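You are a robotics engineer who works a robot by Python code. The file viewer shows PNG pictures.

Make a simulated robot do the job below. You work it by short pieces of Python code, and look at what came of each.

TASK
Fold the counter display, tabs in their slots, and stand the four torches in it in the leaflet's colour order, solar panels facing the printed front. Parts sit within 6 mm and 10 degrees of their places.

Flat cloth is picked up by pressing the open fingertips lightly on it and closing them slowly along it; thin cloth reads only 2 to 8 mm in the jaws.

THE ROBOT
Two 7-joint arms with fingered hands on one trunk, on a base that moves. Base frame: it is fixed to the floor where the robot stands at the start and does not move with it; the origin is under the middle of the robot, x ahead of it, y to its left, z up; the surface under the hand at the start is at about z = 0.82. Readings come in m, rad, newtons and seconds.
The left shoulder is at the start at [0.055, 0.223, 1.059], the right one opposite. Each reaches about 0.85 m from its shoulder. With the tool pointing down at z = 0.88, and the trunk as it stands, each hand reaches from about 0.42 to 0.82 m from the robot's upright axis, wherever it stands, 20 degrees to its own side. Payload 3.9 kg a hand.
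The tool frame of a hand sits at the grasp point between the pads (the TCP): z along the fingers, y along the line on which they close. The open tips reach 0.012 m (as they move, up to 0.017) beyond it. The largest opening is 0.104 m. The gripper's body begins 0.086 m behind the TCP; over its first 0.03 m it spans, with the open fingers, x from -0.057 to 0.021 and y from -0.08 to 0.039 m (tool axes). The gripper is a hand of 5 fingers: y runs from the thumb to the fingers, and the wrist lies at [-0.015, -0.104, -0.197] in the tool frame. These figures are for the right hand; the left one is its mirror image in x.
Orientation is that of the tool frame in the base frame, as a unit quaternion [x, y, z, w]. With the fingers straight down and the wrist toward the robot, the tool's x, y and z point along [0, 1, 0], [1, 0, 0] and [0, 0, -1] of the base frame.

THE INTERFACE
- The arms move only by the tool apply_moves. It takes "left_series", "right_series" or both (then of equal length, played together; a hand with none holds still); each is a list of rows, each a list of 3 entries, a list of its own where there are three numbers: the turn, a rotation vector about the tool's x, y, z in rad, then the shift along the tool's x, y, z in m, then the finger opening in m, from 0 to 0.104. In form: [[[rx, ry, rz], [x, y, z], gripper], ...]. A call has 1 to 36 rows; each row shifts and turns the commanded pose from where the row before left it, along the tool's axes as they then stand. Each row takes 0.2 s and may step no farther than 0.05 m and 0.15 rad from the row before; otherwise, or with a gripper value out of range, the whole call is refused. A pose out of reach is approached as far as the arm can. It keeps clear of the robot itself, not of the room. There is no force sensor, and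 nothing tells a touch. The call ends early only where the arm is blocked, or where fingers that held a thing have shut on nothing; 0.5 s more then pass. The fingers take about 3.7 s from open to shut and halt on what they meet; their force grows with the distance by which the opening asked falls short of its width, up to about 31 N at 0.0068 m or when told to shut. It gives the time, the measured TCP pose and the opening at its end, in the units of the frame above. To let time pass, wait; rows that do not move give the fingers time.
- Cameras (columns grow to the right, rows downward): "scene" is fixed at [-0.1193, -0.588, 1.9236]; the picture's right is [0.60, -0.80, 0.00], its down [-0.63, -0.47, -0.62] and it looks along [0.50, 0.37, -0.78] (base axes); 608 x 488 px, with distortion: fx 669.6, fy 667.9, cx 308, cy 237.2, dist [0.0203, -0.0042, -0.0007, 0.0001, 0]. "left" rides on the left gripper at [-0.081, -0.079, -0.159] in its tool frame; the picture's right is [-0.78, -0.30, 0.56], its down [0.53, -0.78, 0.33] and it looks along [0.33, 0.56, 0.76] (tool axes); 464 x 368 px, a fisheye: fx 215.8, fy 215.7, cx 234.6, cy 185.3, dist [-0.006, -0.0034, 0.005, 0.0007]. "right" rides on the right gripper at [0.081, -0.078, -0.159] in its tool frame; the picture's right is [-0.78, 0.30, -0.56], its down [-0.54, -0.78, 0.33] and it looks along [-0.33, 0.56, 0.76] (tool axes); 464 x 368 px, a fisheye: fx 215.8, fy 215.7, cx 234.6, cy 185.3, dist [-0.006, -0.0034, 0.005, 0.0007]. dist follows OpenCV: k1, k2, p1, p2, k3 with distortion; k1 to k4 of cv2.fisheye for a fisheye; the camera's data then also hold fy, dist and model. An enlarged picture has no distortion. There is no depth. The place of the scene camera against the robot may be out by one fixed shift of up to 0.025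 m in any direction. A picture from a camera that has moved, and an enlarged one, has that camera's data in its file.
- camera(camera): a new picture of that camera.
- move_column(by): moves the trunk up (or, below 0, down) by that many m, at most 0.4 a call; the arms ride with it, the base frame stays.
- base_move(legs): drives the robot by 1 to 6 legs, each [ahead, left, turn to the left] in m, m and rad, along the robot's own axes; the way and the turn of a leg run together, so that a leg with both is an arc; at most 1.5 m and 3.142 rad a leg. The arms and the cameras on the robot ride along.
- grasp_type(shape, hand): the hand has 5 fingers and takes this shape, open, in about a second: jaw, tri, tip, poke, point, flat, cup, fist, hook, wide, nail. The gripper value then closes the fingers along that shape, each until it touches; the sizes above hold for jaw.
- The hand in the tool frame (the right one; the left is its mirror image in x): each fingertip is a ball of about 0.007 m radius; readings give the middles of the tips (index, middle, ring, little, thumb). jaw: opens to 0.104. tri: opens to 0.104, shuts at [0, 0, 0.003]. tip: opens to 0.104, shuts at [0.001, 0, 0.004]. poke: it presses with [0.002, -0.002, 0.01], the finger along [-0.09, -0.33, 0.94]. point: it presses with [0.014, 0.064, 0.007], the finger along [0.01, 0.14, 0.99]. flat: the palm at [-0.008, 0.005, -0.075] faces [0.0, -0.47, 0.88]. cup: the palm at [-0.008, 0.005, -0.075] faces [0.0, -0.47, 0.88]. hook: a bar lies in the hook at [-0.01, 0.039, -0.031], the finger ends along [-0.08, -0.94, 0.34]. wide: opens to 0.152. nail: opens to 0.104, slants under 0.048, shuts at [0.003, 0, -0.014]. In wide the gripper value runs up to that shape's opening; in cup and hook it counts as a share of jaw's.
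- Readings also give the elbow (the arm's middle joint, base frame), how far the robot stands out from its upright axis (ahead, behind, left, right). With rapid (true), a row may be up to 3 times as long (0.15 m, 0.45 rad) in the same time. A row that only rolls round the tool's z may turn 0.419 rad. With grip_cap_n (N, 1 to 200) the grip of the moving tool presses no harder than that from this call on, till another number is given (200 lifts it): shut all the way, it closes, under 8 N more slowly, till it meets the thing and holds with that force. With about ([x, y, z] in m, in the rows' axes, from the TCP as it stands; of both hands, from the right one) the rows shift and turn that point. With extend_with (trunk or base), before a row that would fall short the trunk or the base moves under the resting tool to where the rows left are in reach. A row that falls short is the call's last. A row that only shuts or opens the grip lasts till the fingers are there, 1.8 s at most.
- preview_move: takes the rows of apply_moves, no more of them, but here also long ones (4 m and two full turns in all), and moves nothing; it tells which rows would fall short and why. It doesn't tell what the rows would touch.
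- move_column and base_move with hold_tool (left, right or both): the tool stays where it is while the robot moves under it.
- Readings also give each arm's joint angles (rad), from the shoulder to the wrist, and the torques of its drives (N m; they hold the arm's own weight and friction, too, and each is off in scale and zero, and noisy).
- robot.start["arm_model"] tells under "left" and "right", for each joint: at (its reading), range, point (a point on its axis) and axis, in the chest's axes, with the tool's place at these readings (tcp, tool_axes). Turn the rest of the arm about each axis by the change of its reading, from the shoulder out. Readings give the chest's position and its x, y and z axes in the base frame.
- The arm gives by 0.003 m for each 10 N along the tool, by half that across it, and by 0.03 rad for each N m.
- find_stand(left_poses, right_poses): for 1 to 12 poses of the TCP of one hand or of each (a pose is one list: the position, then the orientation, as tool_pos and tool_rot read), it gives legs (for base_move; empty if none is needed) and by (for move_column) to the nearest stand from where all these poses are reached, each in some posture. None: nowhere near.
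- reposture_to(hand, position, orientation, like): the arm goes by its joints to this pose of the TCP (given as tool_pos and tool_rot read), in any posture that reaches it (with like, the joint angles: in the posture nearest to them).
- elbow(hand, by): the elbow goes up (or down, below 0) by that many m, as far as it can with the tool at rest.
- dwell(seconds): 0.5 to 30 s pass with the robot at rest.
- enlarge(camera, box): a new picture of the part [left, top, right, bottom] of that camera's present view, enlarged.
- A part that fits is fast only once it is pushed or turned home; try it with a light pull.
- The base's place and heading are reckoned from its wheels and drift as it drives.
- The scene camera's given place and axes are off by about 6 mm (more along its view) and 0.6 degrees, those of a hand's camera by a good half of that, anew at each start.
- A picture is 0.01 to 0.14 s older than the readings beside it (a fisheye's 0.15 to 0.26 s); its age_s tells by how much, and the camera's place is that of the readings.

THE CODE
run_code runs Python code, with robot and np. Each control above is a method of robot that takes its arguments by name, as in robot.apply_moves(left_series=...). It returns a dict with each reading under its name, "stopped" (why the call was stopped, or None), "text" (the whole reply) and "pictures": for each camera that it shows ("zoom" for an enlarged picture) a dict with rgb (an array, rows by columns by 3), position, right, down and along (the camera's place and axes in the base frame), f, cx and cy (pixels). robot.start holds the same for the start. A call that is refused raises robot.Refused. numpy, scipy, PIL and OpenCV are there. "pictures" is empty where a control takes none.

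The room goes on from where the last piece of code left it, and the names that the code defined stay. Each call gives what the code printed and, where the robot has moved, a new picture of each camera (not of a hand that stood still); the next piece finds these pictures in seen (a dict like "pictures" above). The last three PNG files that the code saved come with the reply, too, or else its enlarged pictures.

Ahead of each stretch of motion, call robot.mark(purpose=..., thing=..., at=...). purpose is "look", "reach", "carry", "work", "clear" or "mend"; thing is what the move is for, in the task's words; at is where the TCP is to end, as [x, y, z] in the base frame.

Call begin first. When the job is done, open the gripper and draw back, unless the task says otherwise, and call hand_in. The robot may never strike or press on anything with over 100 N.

Request:
begin()

```text
The code runs in /workdir/runs/start0.
t: 0.0
left_tool_pos: [0.5315, 0.0538, 1.1091]
left_tool_rot: [0.706, 0.708, 0.0, -0.001]
left_grip_width: 0.1036
left_shape: jaw
left_fingertips: [[-0.0056, 0.0579, 0.003], [0.0115, 0.0588, 0.0041], [0.0278, 0.0601, -0.0001], [0.0431, 0.0569, -0.0182], [0.0003, -0.0591, 0.0024]]
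left_joint angles: [2.065, 0.382, -1.216, 1.583, -1.861, 1.799, -2.025]
left_joint torques: [15.1, 0.19, 6.22, -1.28, -0.6, -0.55, -0.12]
left_elbow: [0.344, 0.3307, 1.1691]
right_tool_pos: [0.44, -0.4103, 1.0744]
right_tool_rot: [0.707, 0.707, 0.0, -0.001]
right_grip_width: 0.1038
right_shape: jaw
right_fingertips: [[0.006, 0.0584, 0.003], [-0.0108, 0.0587, 0.004], [-0.0286, 0.0582, 0.0002], [-0.0426, 0.0572, -0.0191], [0.0003, -0.0591, 0.0015]]
right_joint angles: [0.246, 1.948, 0.332, 1.876, 1.812, -1.239, 0.429]
right_joint torques: [5.95, 12.1, 6.9, -3.26, -0.42, 0.73, 0.08]
right_elbow: [0.0602, -0.5256, 1.1871]
trunk travel left (down, up): [-0.182, 0.209]
robot x, y, heading: [-0.0, -0.0008, -0.0]
stands out: [0.607, 0.421, 0.399, 0.602]
chest position: [0.0173, -0.0017, 1.0644]
chest axes: [[0.9876, 0.0002, -0.1569], [0.0, 1.0, 0.0016], [0.1569, -0.0015, 0.9876]]
at 0 s; pictures: scene, right, left
```

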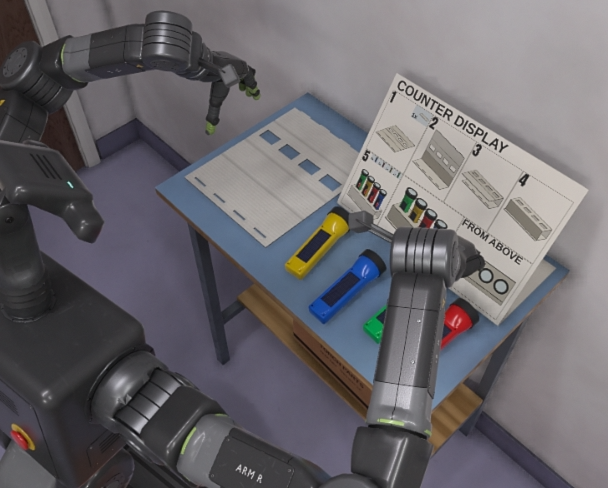

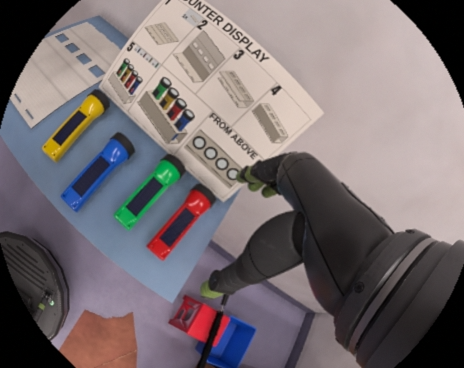

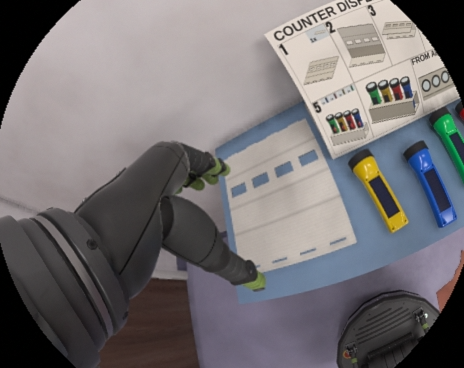

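```python
from PIL import Image
import json
def sv(p,n): Image.fromarray(p['rgb']).save(n)
r=robot.enlarge(camera='scene',box=[335,65,595,325]);z1=r['pictures']['zoom'];sv(z1,'z1.png');print(z1['rgb'].shape,{k:v for k,v in z1.items() if k!='rgb'})
r=robot.enlarge(camera='scene',box=[175,90,365,260]);z2=r['pictures']['zoom'];sv(z2,'z2.png')
r=robot.enlarge(camera='left',box=[200,100,380,300]);z3=r['pictures']['zoom'];sv(z3,'z3.png')
print(robot.start.keys())
print(robot.start['arm_model'])
print(r['text'])
```

```text
(486, 608, 3) {'position': array([-0.1193, -0.588 ,  1.9236]), 'right': array([ 0.5972, -0.8021,  0.    ]), 'down': array([-0.6275, -0.4672, -0.6229]), 'along': array([ 0.4996,  0.372 , -0.7823]), 'f': 1250.8, 'cx': 16.1, 'cy': 321.8, 'age_s': 0.024}
dict_keys(['stopped', 'text', 't', 'left_tool_pos', 'left_tool_rot', 'left_grip_width', 'left_shape', 'left_fingertips', 'left_joint angles', 'left_joint torques', 'left_elbow', 'right_tool_pos', 'right_tool_rot', 'right_grip_width', 'right_shape', 'right_fingertips', 'right_joint angles', 'right_joint torques', 'right_elbow', 'trunk travel left (down, up)', 'robot x, y, heading', 'stands out', 'chest position', 'chest axes', 'pictures', 'arm_model'])
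{'left': {'at': [2.06455, 0.38205, -1.21667, 1.58354, -1.86104, 1.80031, -2.02441], 'range': [[-1.15192, 2.96706], [-0.40143, 2.56563], [-2.56563, 2.56563], [0.03491, 2.51327], [-2.86234, 2.86234], [-2.00713, 2.00713], [-3.00197, 3.00197]], 'point': [[0.0385, 0.1552, 0.0002], [0.0386, 0.2247, 0.0001], [0.1188, 0.2614, 0.0434], [0.3089, 0.3296, 0.1538], [0.3381, 0.2522, 0.2079], [0.3653, 0.0724, 0.3039], [0.4049, 0.0723, 0.2657]], 'axis': [[-0.0002, -1.0, 0.0015], [-0.475, 0.0015, 0.88], [-0.8166, -0.3732, -0.4402], [0.5592, -0.3231, -0.7634], [-0.1323, 0.8743, -0.4669], [0.6241, 0.4394, 0.6461], [-0.7198, 0.0016, 0.6942]], 'slides': [False, False, False, False, False, False, False], 'tcp': [0.4994, 0.057, 0.1256], 'tool_axes': [[0.0002, 1.0, -0.0021], [0.9876, 0.0001, 0.1571], [0.1571, -0.0021, -0.9876]]}, 'right': {'at': [0.24609, 1.94796, 0.33091, 1.8764, 1.81183, -1.23953, 0.42865], 'range': [[-1.15192, 2.96706], [-0.40143, 2.56563], [-2.56563, 2.56563], [0.03491, 2.51327], [-2.86234, 2.86234], [-2.00713, 2.00713], [-3.00197, 3.00197]], 'point': [[0.0385, -0.1519, 0.0007], [0.0385, -0.2214, 0.0008], [0.0296, -0.3127, 0.036], [0.0257, -0.5234, 0.1287], [0.1095, -0.5022, 0.1766], [0.2804, -0.4212, 0.2573], [0.32, -0.4212, 0.2191]], 'axis': [[-0.0002, -1.0, 0.0015], [-0.9696, -0.0001, -0.2449], [-0.0904, -0.9292, 0.3585], [-0.5302, 0.3496, 0.7725], [0.8312, 0.3942, 0.3921], [0.2891, -0.9088, 0.3008], [0.7194, -0.001, -0.6946]], 'slides': [False, False, False, False, False, False, False], 'tcp': [0.4144, -0.4065, 0.0788], 'tool_axes': [[-0.0004, 1.0, -0.002], [0.9877, 0.0007, 0.1565], [0.1565, -0.0019, -0.9877]]}}
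1.75 times; it has an f, cx and cy of its own
at 0 s; pictures: z1.png, z2.png, z3.png
```

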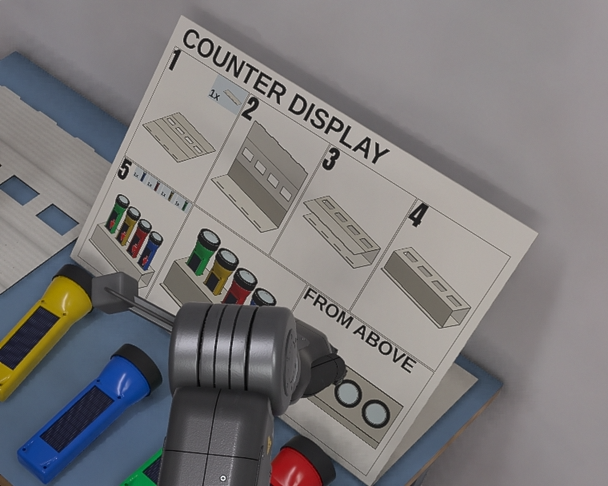

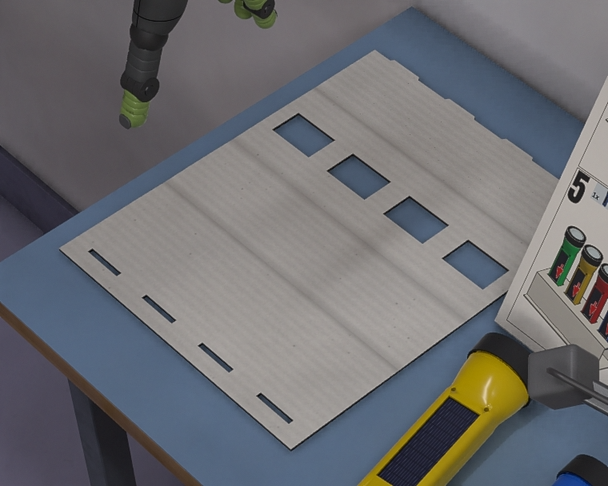

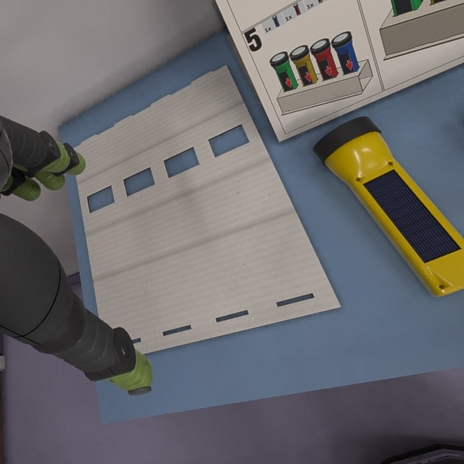

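```python
r=robot.enlarge(camera='scene',box=[370,85,480,195]);sv(r['pictures']['zoom'],'z1.png')
r=robot.enlarge(camera='scene',box=[450,140,570,250]);sv(r['pictures']['zoom'],'z2.png')
r=robot.enlarge(camera='right',box=[100,40,260,210]);sv(r['pictures']['zoom'],'z3.png')
```

```text
at 0 s; pictures: z1.png, z2.png, z3.png
```

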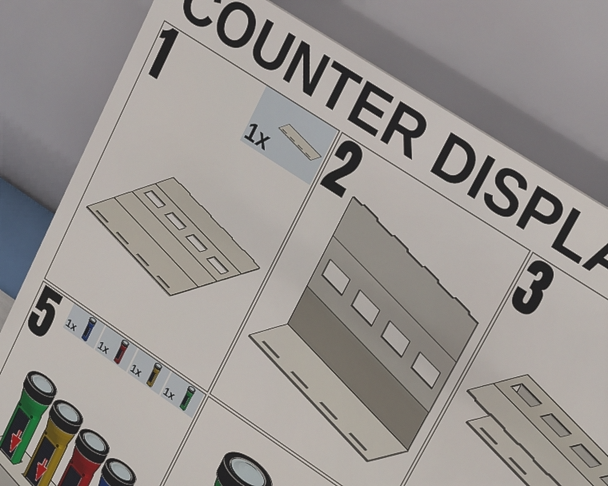

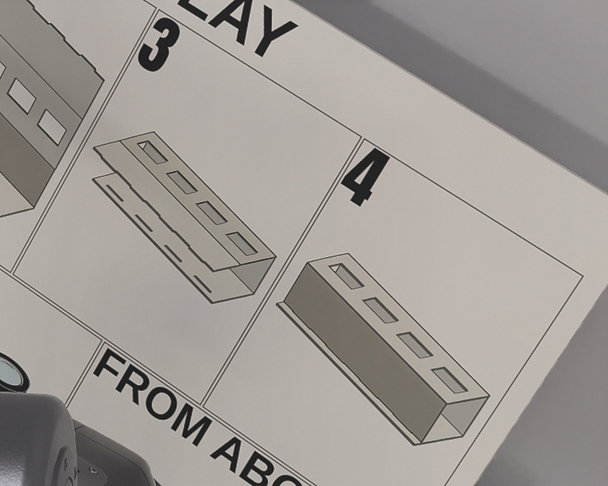

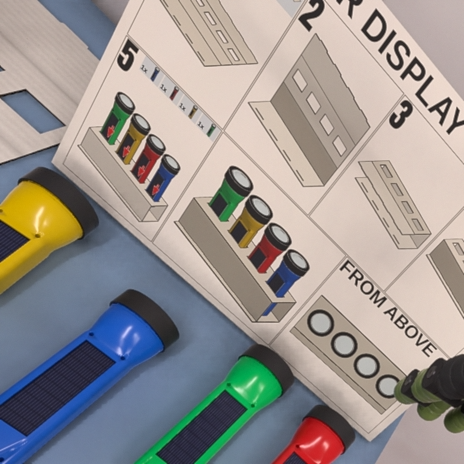

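```python
import cv2
from scipy.spatial.transform import Rotation as Rot
def ray(p,u,v):
    if 'dist' in p and p.get('dist') is not None:
        K=np.array([[p['f'],0,p['cx']],[0,p.get('fy',p['f']),p['cy']],[0,0,1.]])
        pt=np.array([[[u,v]]],float)
        if 'fish' in str(p.get('model')): x,y=cv2.fisheye.undistortPoints(pt,K,np.array(p['dist'],float))[0,0]
        else: x,y=cv2.undistortPoints(pt,K,np.array(p['dist'],float))[0,0]
    else: x,y=(u-p['cx'])/p['f'],(v-p['cy'])/p['f']
    d=x*np.array(p['right'])+y*np.array(p['down'])+np.array(p['along'])
    return np.array(p['position'],float),d/np.linalg.norm(d)
def onz(p,u,v,z):
    o,d=ray(p,u,v);return o+d*(z-o[2])/d[2]
def proj(p,P):
    P=np.asarray(P,float).reshape(-1,3)-np.array(p['position'])
    c=np.stack([P@np.array(p['right']),P@np.array(p['down']),P@np.array(p['along'])],1)
    if 'dist' in p and p.get('dist') is not None:
        K=np.array([[p['f'],0,p['cx']],[0,p.get('fy',p['f']),p['cy']],[0,0,1.]])
        if 'fish' in str(p.get('model')):
            r=np.hypot(c[:,0],c[:,1])+1e-12;th=np.arctan2(r,c[:,2]);k=p['dist']
            td=th*(1+k[0]*th**2+k[1]*th**4+k[2]*th**6+k[3]*th**8)
            return np.stack([K[0,0]*td*c[:,0]/r+K[0,2],K[1,1]*td*c[:,1]/r+K[1,2]],1)
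        return cv2.projectPoints(c,np.zeros(3),np.zeros(3),K,np.array(p['dist'],float))[0].reshape(-1,2)
    return np.stack([p['f']*c[:,0]/c[:,2]+p['cx'],p['f']*c[:,1]/c[:,2]+p['cy']],1)
def tri(obs):
    A=np.zeros((3,3));b=np.zeros(3);rs=[ray(*o) for o in obs]
    for o,d in rs:
        M=np.eye(3)-np.outer(d,d);A+=M;b+=M@o
    X=np.linalg.solve(A,b)
    return X,[float(np.linalg.norm(np.cross(X-o,d))) for o,d in rs]
def ortho(p,x0,x1,y0,y1,z,s=0.0005,grid=0.02):
    xs=np.arange(x1,x0,-s);ys=np.arange(y1,y0,-s)
    X,Y=np.meshgrid(xs,ys,indexing='ij')
    uv=proj(p,np.stack([X.ravel(),Y.ravel(),np.full(X.size,z)],1)).astype(np.float32)
    im=cv2.remap(p['rgb'],uv[:,0].reshape(X.shape),uv[:,1].reshape(X.shape),cv2.INTER_CUBIC)
    if grid:
        ov=im.copy()
        for x in np.arange(np.ceil(x0/grid)*grid,x1,grid):
            r=int(round((x1-x)/s));cv2.line(ov,(0,r),(im.shape[1],r),(255,255,0),1);cv2.putText(im,'%.2f'%x,(0,r),0,0.35,(255,0,0),1);cv2.putText(ov,'%.2f'%x,(0,r),0,0.35,(255,0,0),1)
        for y in np.arange(np.ceil(y0/grid)*grid,y1,grid):
            c=int(round((y1-y)/s));cv2.line(ov,(c,0),(c,im.shape[0]),(255,255,0),1);cv2.putText(im,'%.2f'%y,(c-12,10),0,0.35,(255,0,0),1);cv2.putText(ov,'%.2f'%y,(c-12,10),0,0.35,(255,0,0),1)
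        im=cv2.addWeighted(im,0.75,ov,0.25,0)
    return im
def zoom(c,box): return robot.enlarge(camera=c,box=box)['pictures']['zoom']
np.set_printoptions(precision=4,suppress=True)
S=robot.start['pictures']
print({k:v for k,v in S['left'].items() if k!='rgb'})
# corners
print(tri([(z2,291,449),(z3,342,308)]))
print(tri([(z2,274,408),(z3,295,299)]))
print(tri([(z2,215,357),(z3,233,316)]))
print(tri([(z2,475,264),(z3,229,141)]))
print(tri([(z2,303,134),(z3,101,199)]))
print(tri([(z2,413,7),(z3,58,127)]))
Image.fromarray(ortho(z2,0.38,0.82,-0.1,0.25,0.82)).save('a.png')
Image.fromarray(ortho(z3,0.38,0.82,-0.1,0.25,0.82)).save('b.png')
Image.fromarray(ortho(S['right'],0.3,0.85,-0.6,0.25,0.82,s=0.001,grid=0.05)).save('c.png')
```

```text
{'position': array([ 0.4542, -0.0281,  1.2665]), 'right': array([-0.2959, -0.7751, -0.5582]), 'down': array([-0.7777,  0.5348, -0.3305]), 'along': array([ 0.5547,  0.3363, -0.761 ]), 'f': 215.8, 'cx': 234.6, 'cy': 185.3, 'fy': 215.7, 'dist': array([-0.006 , -0.0034,  0.005 ,  0.0007]), 'model': 'fisheye', 'age_s': 0.241}
(array([ 0.4917, -0.0294,  0.8582]), [0.00229657657370589, 0.0022965765737058726])
(array([0.5123, 0.0007, 0.8619]), [0.0037441415202419262, 0.00374414152024211])
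(array([0.5196, 0.059 , 0.8696]), [0.005273649550347727, 0.005273649550347626])
(array([ 0.6964, -0.0351,  0.8711]), [0.004722644370623361, 0.004722644370623076])
(array([0.6816, 0.1122, 0.9352]), [0.0017088269178783414, 0.001708826917878423])
(array([0.8946, 0.168 , 0.8762]), [0.010489106761299239, 0.010489106761299268])
at 0 s; pictures: a.png, b.png, c.png
```

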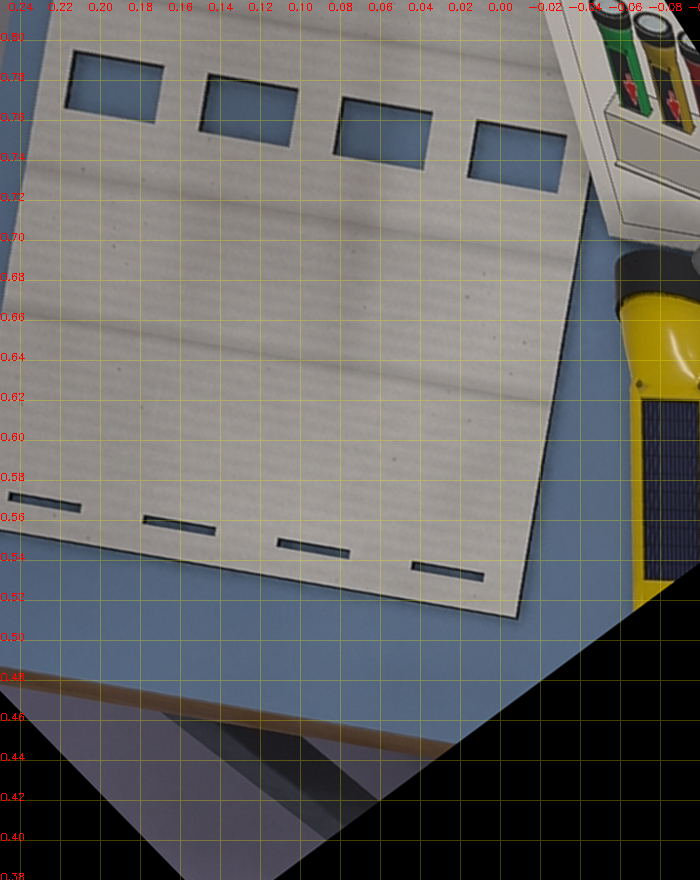

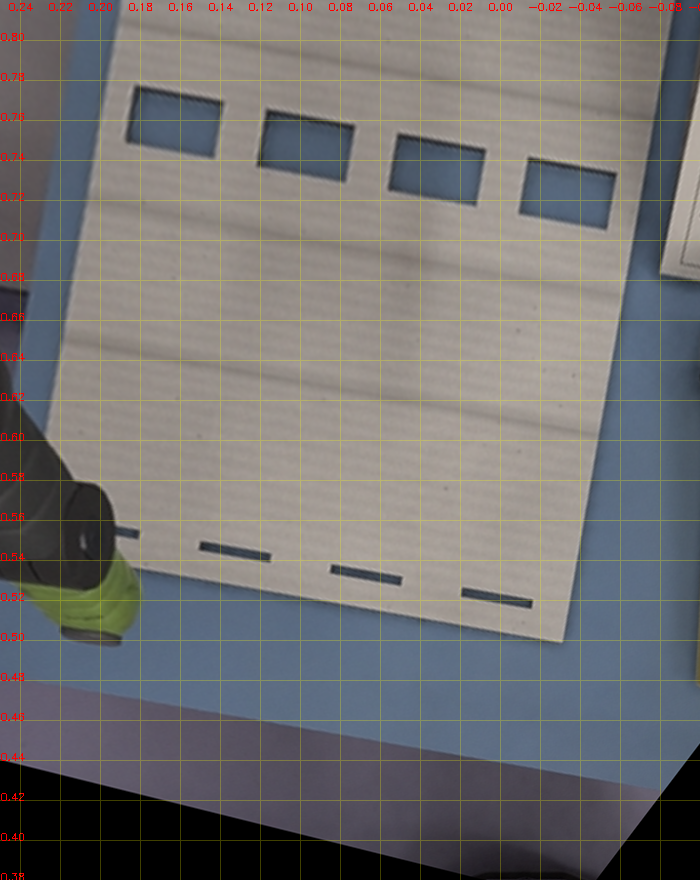

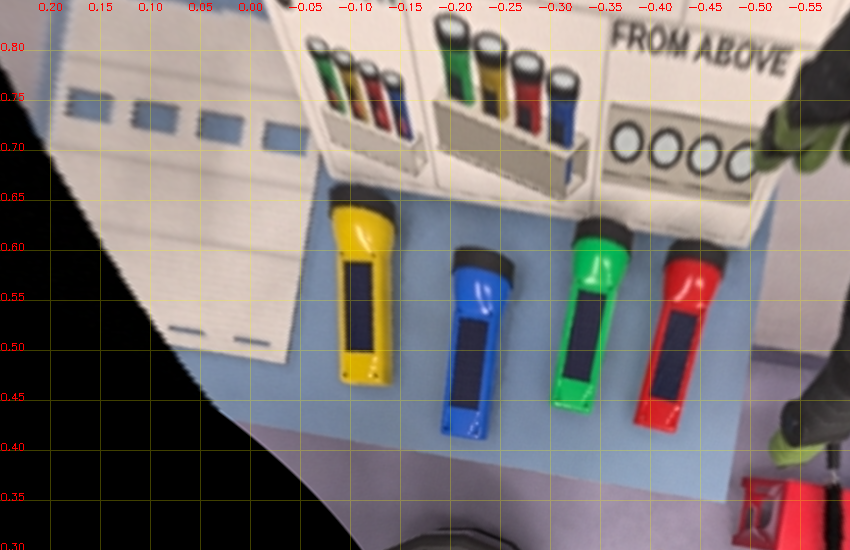

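```python
def mosaic(cam,boxes,x0,x1,y0,y1,z,s):
    out=None;ps=[]
    for b in boxes:
        p=zoom(cam,b);ps.append(p)
    return ps
def ortho_m(ps,x0,x1,y0,y1,z,s=0.0005,grid=0):
    out=None
    for p in ps:
        q=dict(p);im=ortho(p,x0,x1,y0,y1,z,s,0).astype(float)
        m=np.zeros(p['rgb'].shape,np.uint8);m[3:-3,3:-3]=255;q['rgb']=m
        w=(ortho(q,x0,x1,y0,y1,z,s,0)>250).astype(float)
        if out is None: out=im*w;W=w
        else: out+=im*w;W=W+w
    return (out/np.maximum(W,1)).astype(np.uint8)
L0=[zoom('left',b) for b in ([210,110,300,200],[280,105,370,195],[210,190,300,280],[280,185,370,275],[340,140,440,240],[390,100,464,240],[220,240,340,320])]
R0=[zoom('right',b) for b in ([0,60,70,130],[20,10,110,100],[35,80,125,170],[55,125,145,215],[105,145,195,235],[135,175,225,265],[60,10,140,90],[140,150,280,310])]
C0=[zoom('scene',b) for b in ([180,150,290,250],[240,95,350,195],[250,160,360,280],[300,240,400,330])]
for n,ps in (('a',L0),('b',R0),('c',C0)):
    Image.fromarray(ortho_m(ps,0.40,0.92,-0.2,0.3,0.82,0.0005)).save(n+'.png')
```

```text
at 0 s; pictures: a.png, b.png, c.png
```

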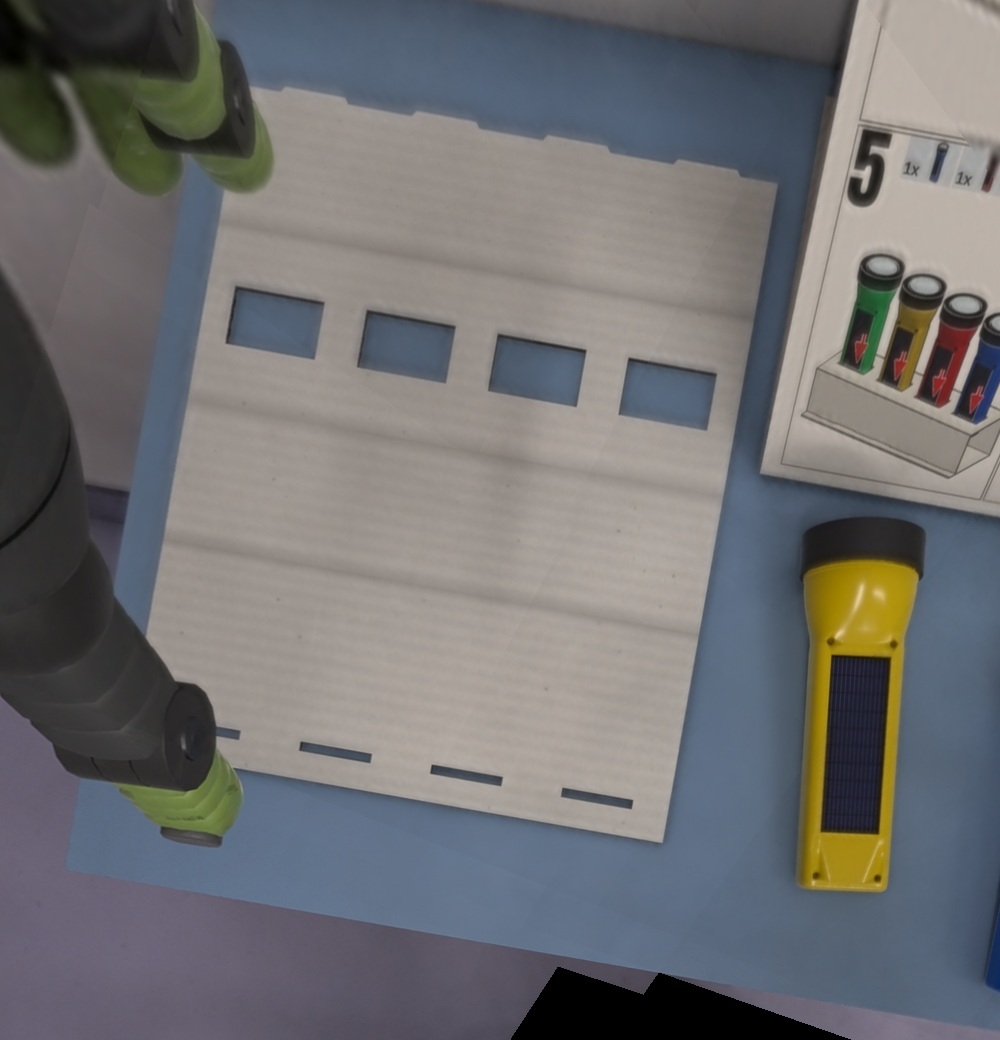

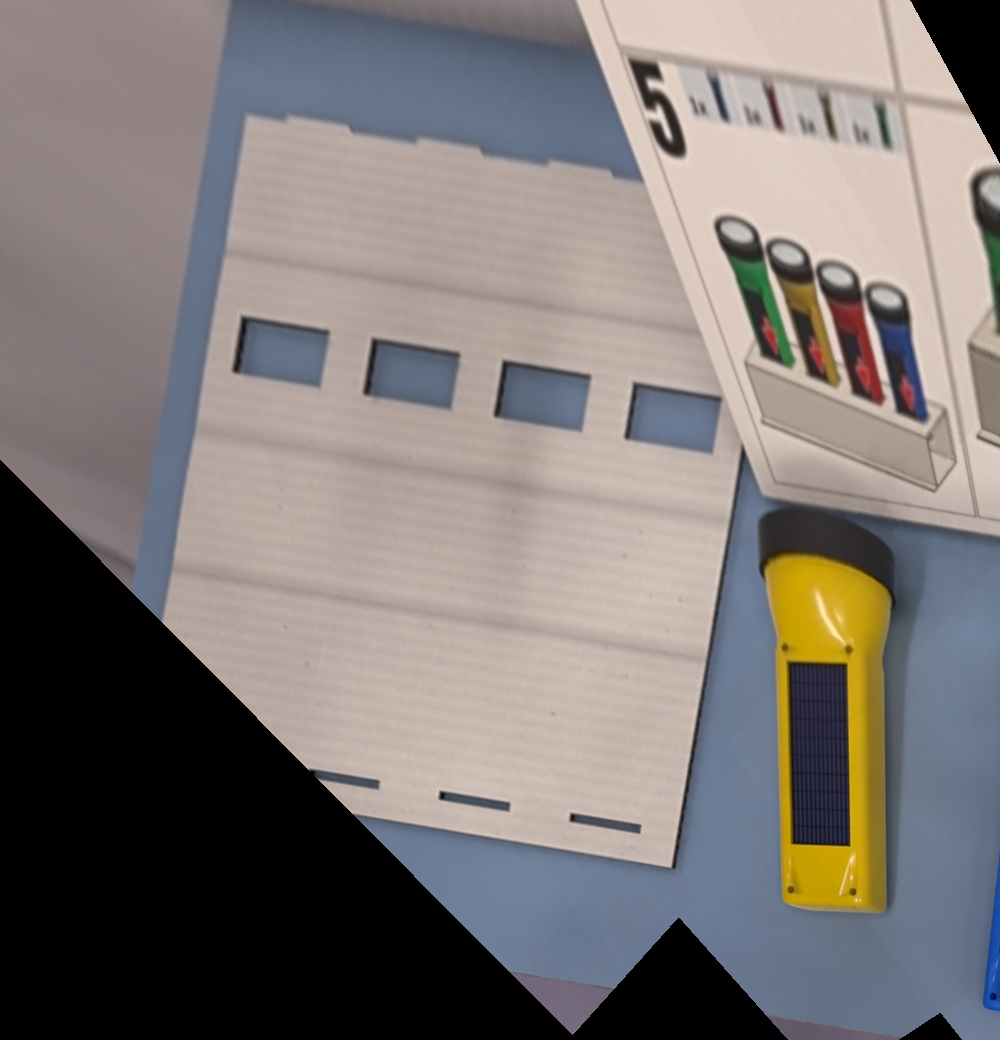

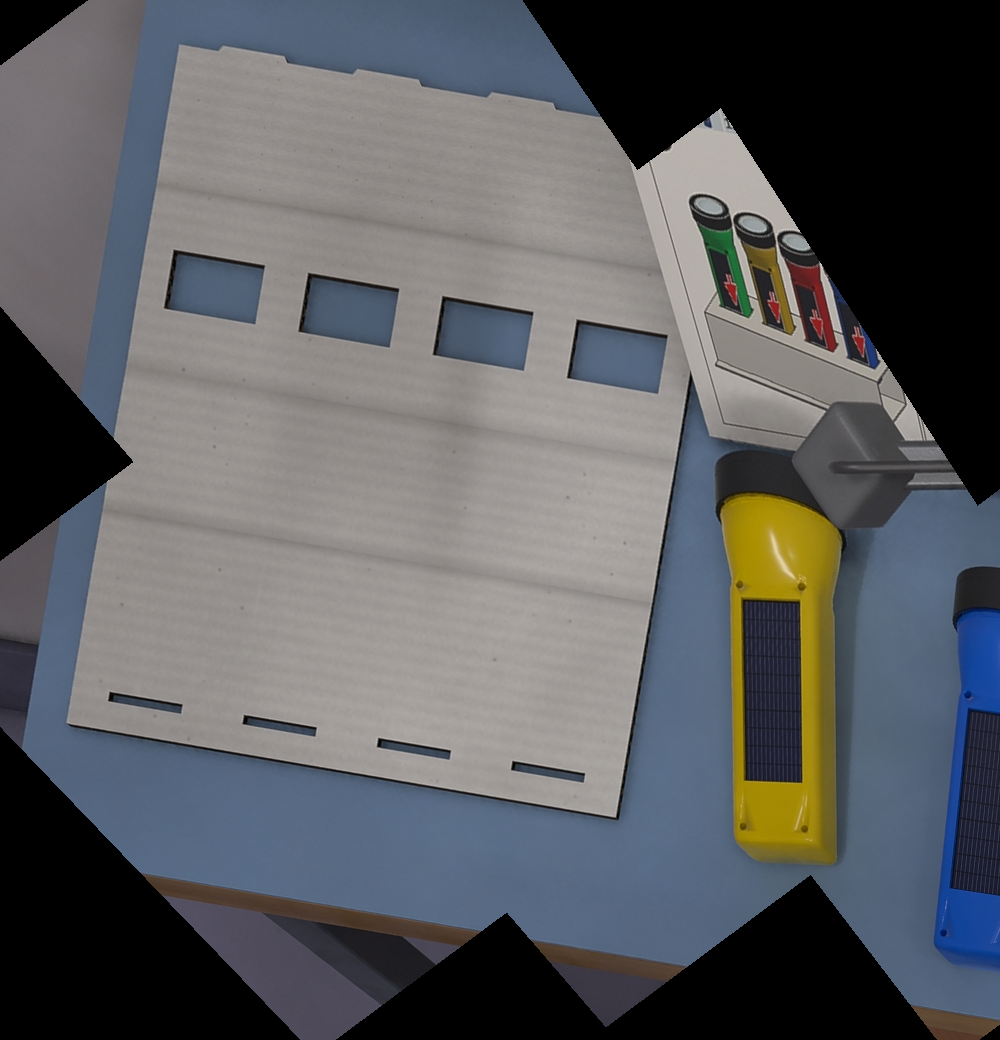

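```python
Image.fromarray(np.hstack([ortho(S[c],-0.6,1.4,-1.0,1.6,0.0,s=0.004,grid=0.2) for c in ('scene','left','right')])).save('a.png')
p=zoom('scene',[190,40,280,145]);sv(p,'b.png');zf=p
p=zoom('left',[140,120,290,310]);sv(p,'c.png');zlf=p
for uv in [(135,122),(98,140),(222,362),(465,433),(140,140)]: print(uv,onz(S['scene'],*uv,0))
for uv in [(156,188),(308,93),(570,270)]: print(uv,onz(S['scene'],*uv,0.84))
```

```text
(135, 122) [ 1.1731  1.2902 -0.    ]
(98, 140) [1.0033 1.3323 0.    ]
(222, 362) [0.5352 0.2419 0.    ]
(465, 433) [ 0.7895 -0.4928  0.    ]
(140, 140) [1.1073 1.1935 0.    ]
(156, 188) [0.4844 0.2774 0.84  ]
(308, 93) [0.9424 0.2025 0.84  ]
(570, 270) [ 0.8162 -0.5397  0.84  ]
at 0 s; pictures: a.png, b.png, c.png
```

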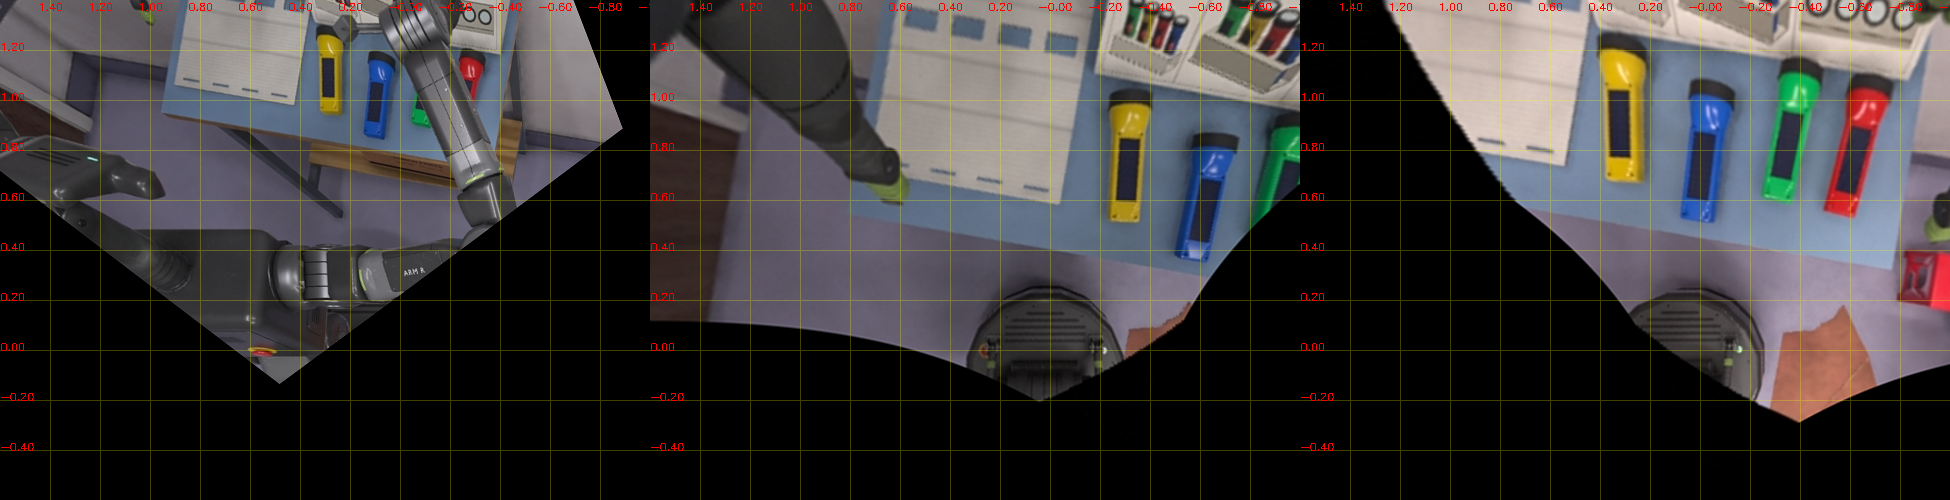

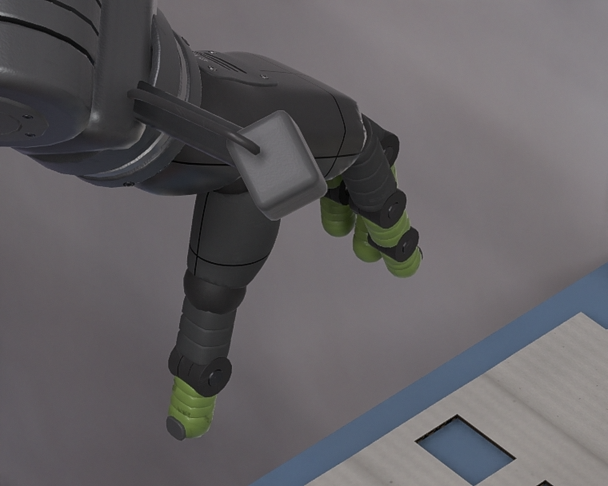

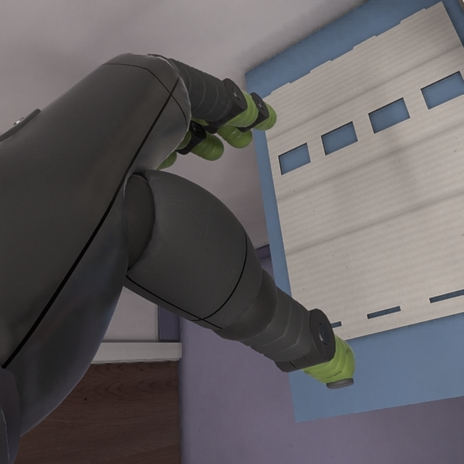

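```python
from scipy.optimize import least_squares
def pose(r,h): return np.array(r[h+'_tool_pos'],float),Rot.from_quat(r[h+'_tool_rot']).as_matrix()
def camR(p): 
    M=np.stack([p['right'],p['down'],p['along']],1);U,_,V=np.linalg.svd(M);return U@V
# observations: (cam, cam position, cam R, direction in cam, key or world point, epoch)
OBS=[]
def add_dir(cam,p,d,key,ep,sig=0.0012): OBS.append((cam,np.array(p['position'],float),camR(p),camR(p).T@d,key,ep,sig))
def add_o(cam,p,pts,ep,x1=0.92,y1=0.3,z=0.82,s=0.0005,sig=0.0012):
    for k,(c,r) in pts.items():
        d=np.array([x1-r*s,y1-c*s,z])-p['position'];add_dir(cam,p,d/np.linalg.norm(d),k,ep,sig)
add_o('left',L0[0],dict(NR=(663,842),FR=(777,184),h3FL=(235,286),h3FR=(325,302),h3NR=(315,359),h3NL=(226,344),h0FL=(628,358),h0FR=(717,373),h0NR=(708,430),h0NL=(619,415),s0FL=(562,788),s0NR=(632,809),s2FL=(301,742),s2NR=(371,763)),0)
add_o('right',R0[0],dict(NR=(673,868),FL=(246,114),h3FL=(241,316),h3FR=(331,331),h3NR=(321,387),h3NL=(232,372),h0FL=(633,382),h0FR=(722,398),h0NR=(713,454),h0NL=(624,439),s0FL=(570,813),s0NR=(640,834)),0)
add_o('scene',C0[0],dict(NR=(617,817),NL=(67,723),FL=(180,45),h3FL=(174,250),h3FR=(266,265),h3NR=(256,324),h3NL=(164,308),h0FL=(577,320),h0FR=(668,335),h0NR=(658,393),h0NL=(567,378),s0FL=(513,761),s0NR=(584,782),s2FL=(244,715),s2NR=(315,736),s3FL=(110,692),s3NR=(181,713)),0,sig=0.0005)
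def tips(r,h):
    P,R=pose(r,h);return P+np.array(r[h+'_fingertips'])@R.T
def draw_tips(p,r,h,sc=2):
    im=cv2.resize(p['rgb'],None,fx=sc,fy=sc,interpolation=cv2.INTER_CUBIC)
    for t in tips(r,h):
        uv=proj(p,t)[0];rad=0.007*p['f']/((t-p['position'])@p['along'])
        cv2.circle(im,tuple(int(round(a)) for a in (uv+0.5)*sc-0.5),int(rad*sc),(255,0,0),1)
    return im
st=robot.start
Image.fromarray(draw_tips(zf,st,'left')).save('a.png')
Image.fromarray(draw_tips(zlf,st,'left')).save('b.png')
zrf=zoom('right',[170,140,320,310])
Image.fromarray(draw_tips(zrf,st,'right')).save('c.png')
print(proj(zf,tips(st,'left'))*2,proj(zf,S['left']['position'])*2)
```

```text
[[843.6741 654.1455]
 [780.1642 622.0156]
 [719.9554 570.1527]
 [643.9384 477.1569]
 [429.1386 969.1325]] [[627.6992 523.083 ]]
at 0 s; pictures: a.png, b.png, c.png
```

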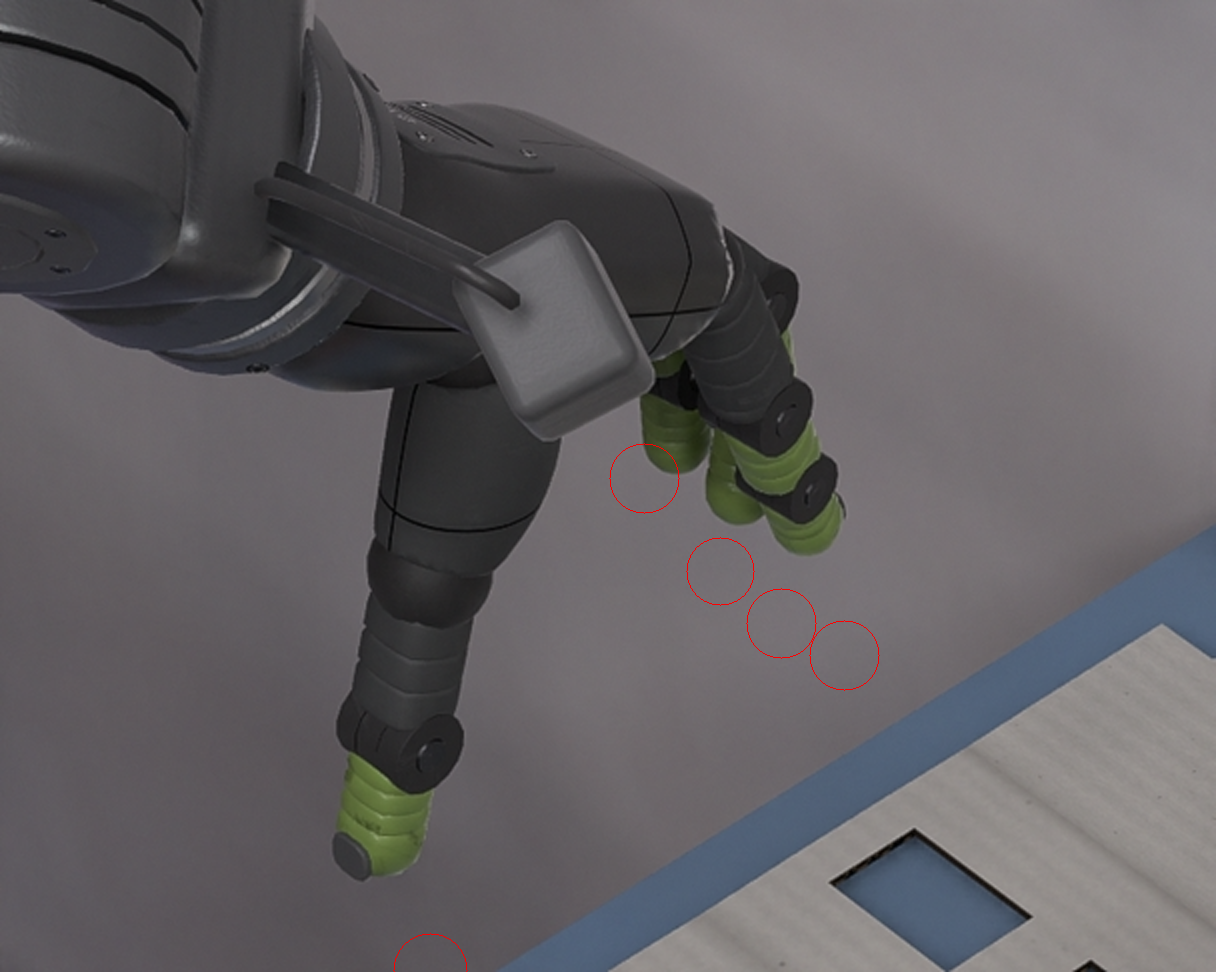

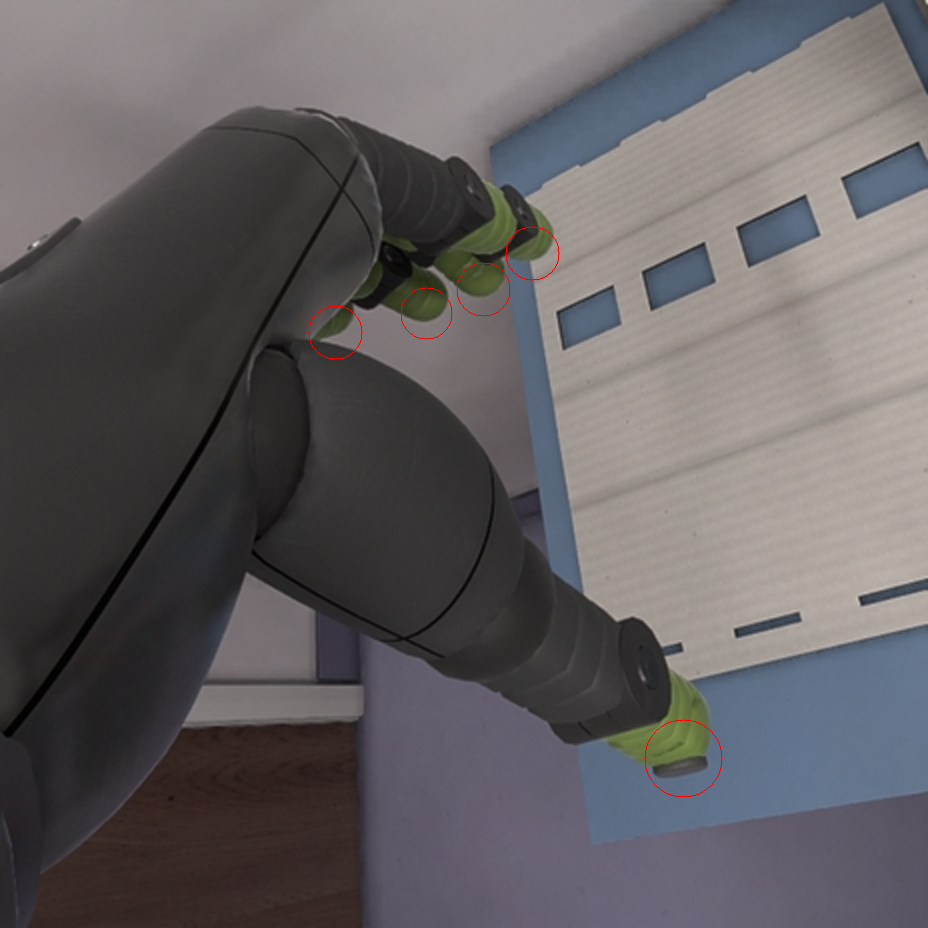

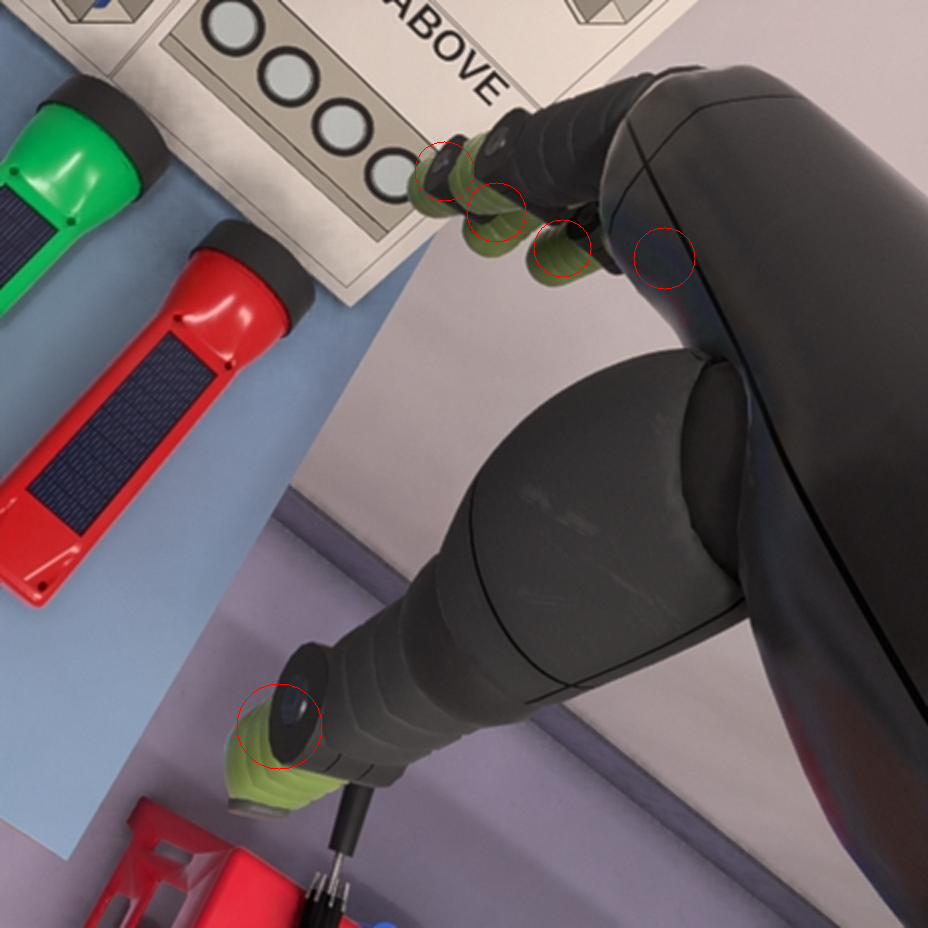

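```python
def add_px(cam,p,uv,key,ep,sc=2,sig=0.002): add_dir(cam,p,ray(p,(uv[0]+.5)/sc-.5,(uv[1]+.5)/sc-.5)[1],key,ep,sig)
NOM=np.array([[0.006,0.0585,0.003],[-0.011,0.0588,0.004],[-0.028,0.0595,0],[-0.043,0.057,-0.019],[0,-0.0593,0.002]])
def ntips(r,h):
    P,R=pose(r,h);return P+(NOM*([-1,1,1] if h=='left' else 1))@R.T
tl,tr=ntips(st,'left'),ntips(st,'right')
for i,uv in zip((0,1,2,4),[(527,234),(478,270),(421,295),(668,730)]): add_px('left',zlf,uv,tl[i],0,sig=0.004 if i<4 else 0.015)
for i,uv in zip((0,1,2,4),[(438,187),(492,227),(557,256),(272,760)]): add_px('right',zrf,uv,tr[i],0,sig=0.004 if i<4 else 0.015)
for i,uv in zip((0,1,2,4),[(804,520),(740,489),(676,439),(384,836)]): add_px('scene',zf,uv,tl[i],0,sig=0.001)
GN=['W','L','pitch','hu','hw','hl','su','sw','sl'];G0=[0.272,0.333,0.0665,0.222,0.045,0.029,0.016,0.036,0.005]
def bpt(k,g):
    if k[0] in 'hs':
        i=int(k[1]);u,w,l=(g['hu'],g['hw'],g['hl']) if k[0]=='h' else (g['su'],g['sw'],g['sl'])
        a={'F':.5,'N':-.5,'C':0}[k[2]];b={'L':.5,'R':-.5,'C':0}[k[3]]
        return np.array([u+a*l,(i-1.5)*g['pitch']+b*w,0])
    return np.array([g['L'] if k[0]=='F' else 0,g['W']/2*(1 if k[1]=='L' else -1),0])
def Rz(a): return Rot.from_rotvec([0,0,a]).as_matrix()
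CAMS=['left','right','scene']
def ba(eps):
    def un(x):
        return {c:x[6*i:6*i+6] for i,c in enumerate(CAMS)},dict(zip(GN,x[18:27])),x[27],x[28:].reshape(-1,3)
    def res(x):
        E,g,z,B=un(x);out=[]
        for cam,P,R,d,k,ep,sig in OBS:
            X=Rz(B[ep][2])@bpt(k,g)+[B[ep][0],B[ep][1],z] if isinstance(k,str) else k
            e=E[cam];q=Rot.from_rotvec(e[3:]).inv().apply(R.T@(X-P)-e[:3]);q/=np.linalg.norm(q)
            out+=list((q-d)/sig)
        for c in CAMS: out+=list(E[c][:3]/(0.016 if c=='scene' else 0.003))+list(E[c][3:]/(0.008 if c=='scene' else 0.005))
        out.append((z-0.823)/0.004)
        return np.array(out)
    s=least_squares(res,np.r_[np.zeros(18),G0,0.823,np.ravel(eps)],x_scale=0.01)
    sd=np.sqrt(np.diag(np.linalg.inv(s.jac.T@s.jac)))
    print('cost',s.cost,'n',len(OBS),'sd z,B',sd[27:]);return un(s.x)
E,G,ZT,B=ba([[0.52,0.1,-0.17]])
print(E,G,ZT,B,np.degrees(B[0][2]))
```

```text
cost 10.629387656485127 n 55 sd z,B [0.0027 0.0014 0.0016 0.0028]
{'left': array([ 0.0005,  0.0041, -0.0041, -0.0017,  0.0063, -0.0043]), 'right': array([ 0.0011, -0.0043,  0.0014, -0.0029,  0.001 ,  0.0019]), 'scene': array([ 0.0035,  0.0174,  0.0068, -0.0061,  0.0029,  0.002 ])} {'W': np.float64(0.2724524034389957), 'L': np.float64(0.33594399917204587), 'pitch': np.float64(0.06650201560868298), 'hu': np.float64(0.22234029730487476), 'hw': np.float64(0.045338591932455714), 'hl': np.float64(0.028854825662911098), 'su': np.float64(0.016088347203178952), 'sw': np.float64(0.03622491019633588), 'sl': np.float64(0.0043397242398922125)} 0.8186979100570831 [[ 0.5152  0.1002 -0.171 ]] -9.796104046618076
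at 0 s; pictures: none, as the robot has not moved
```

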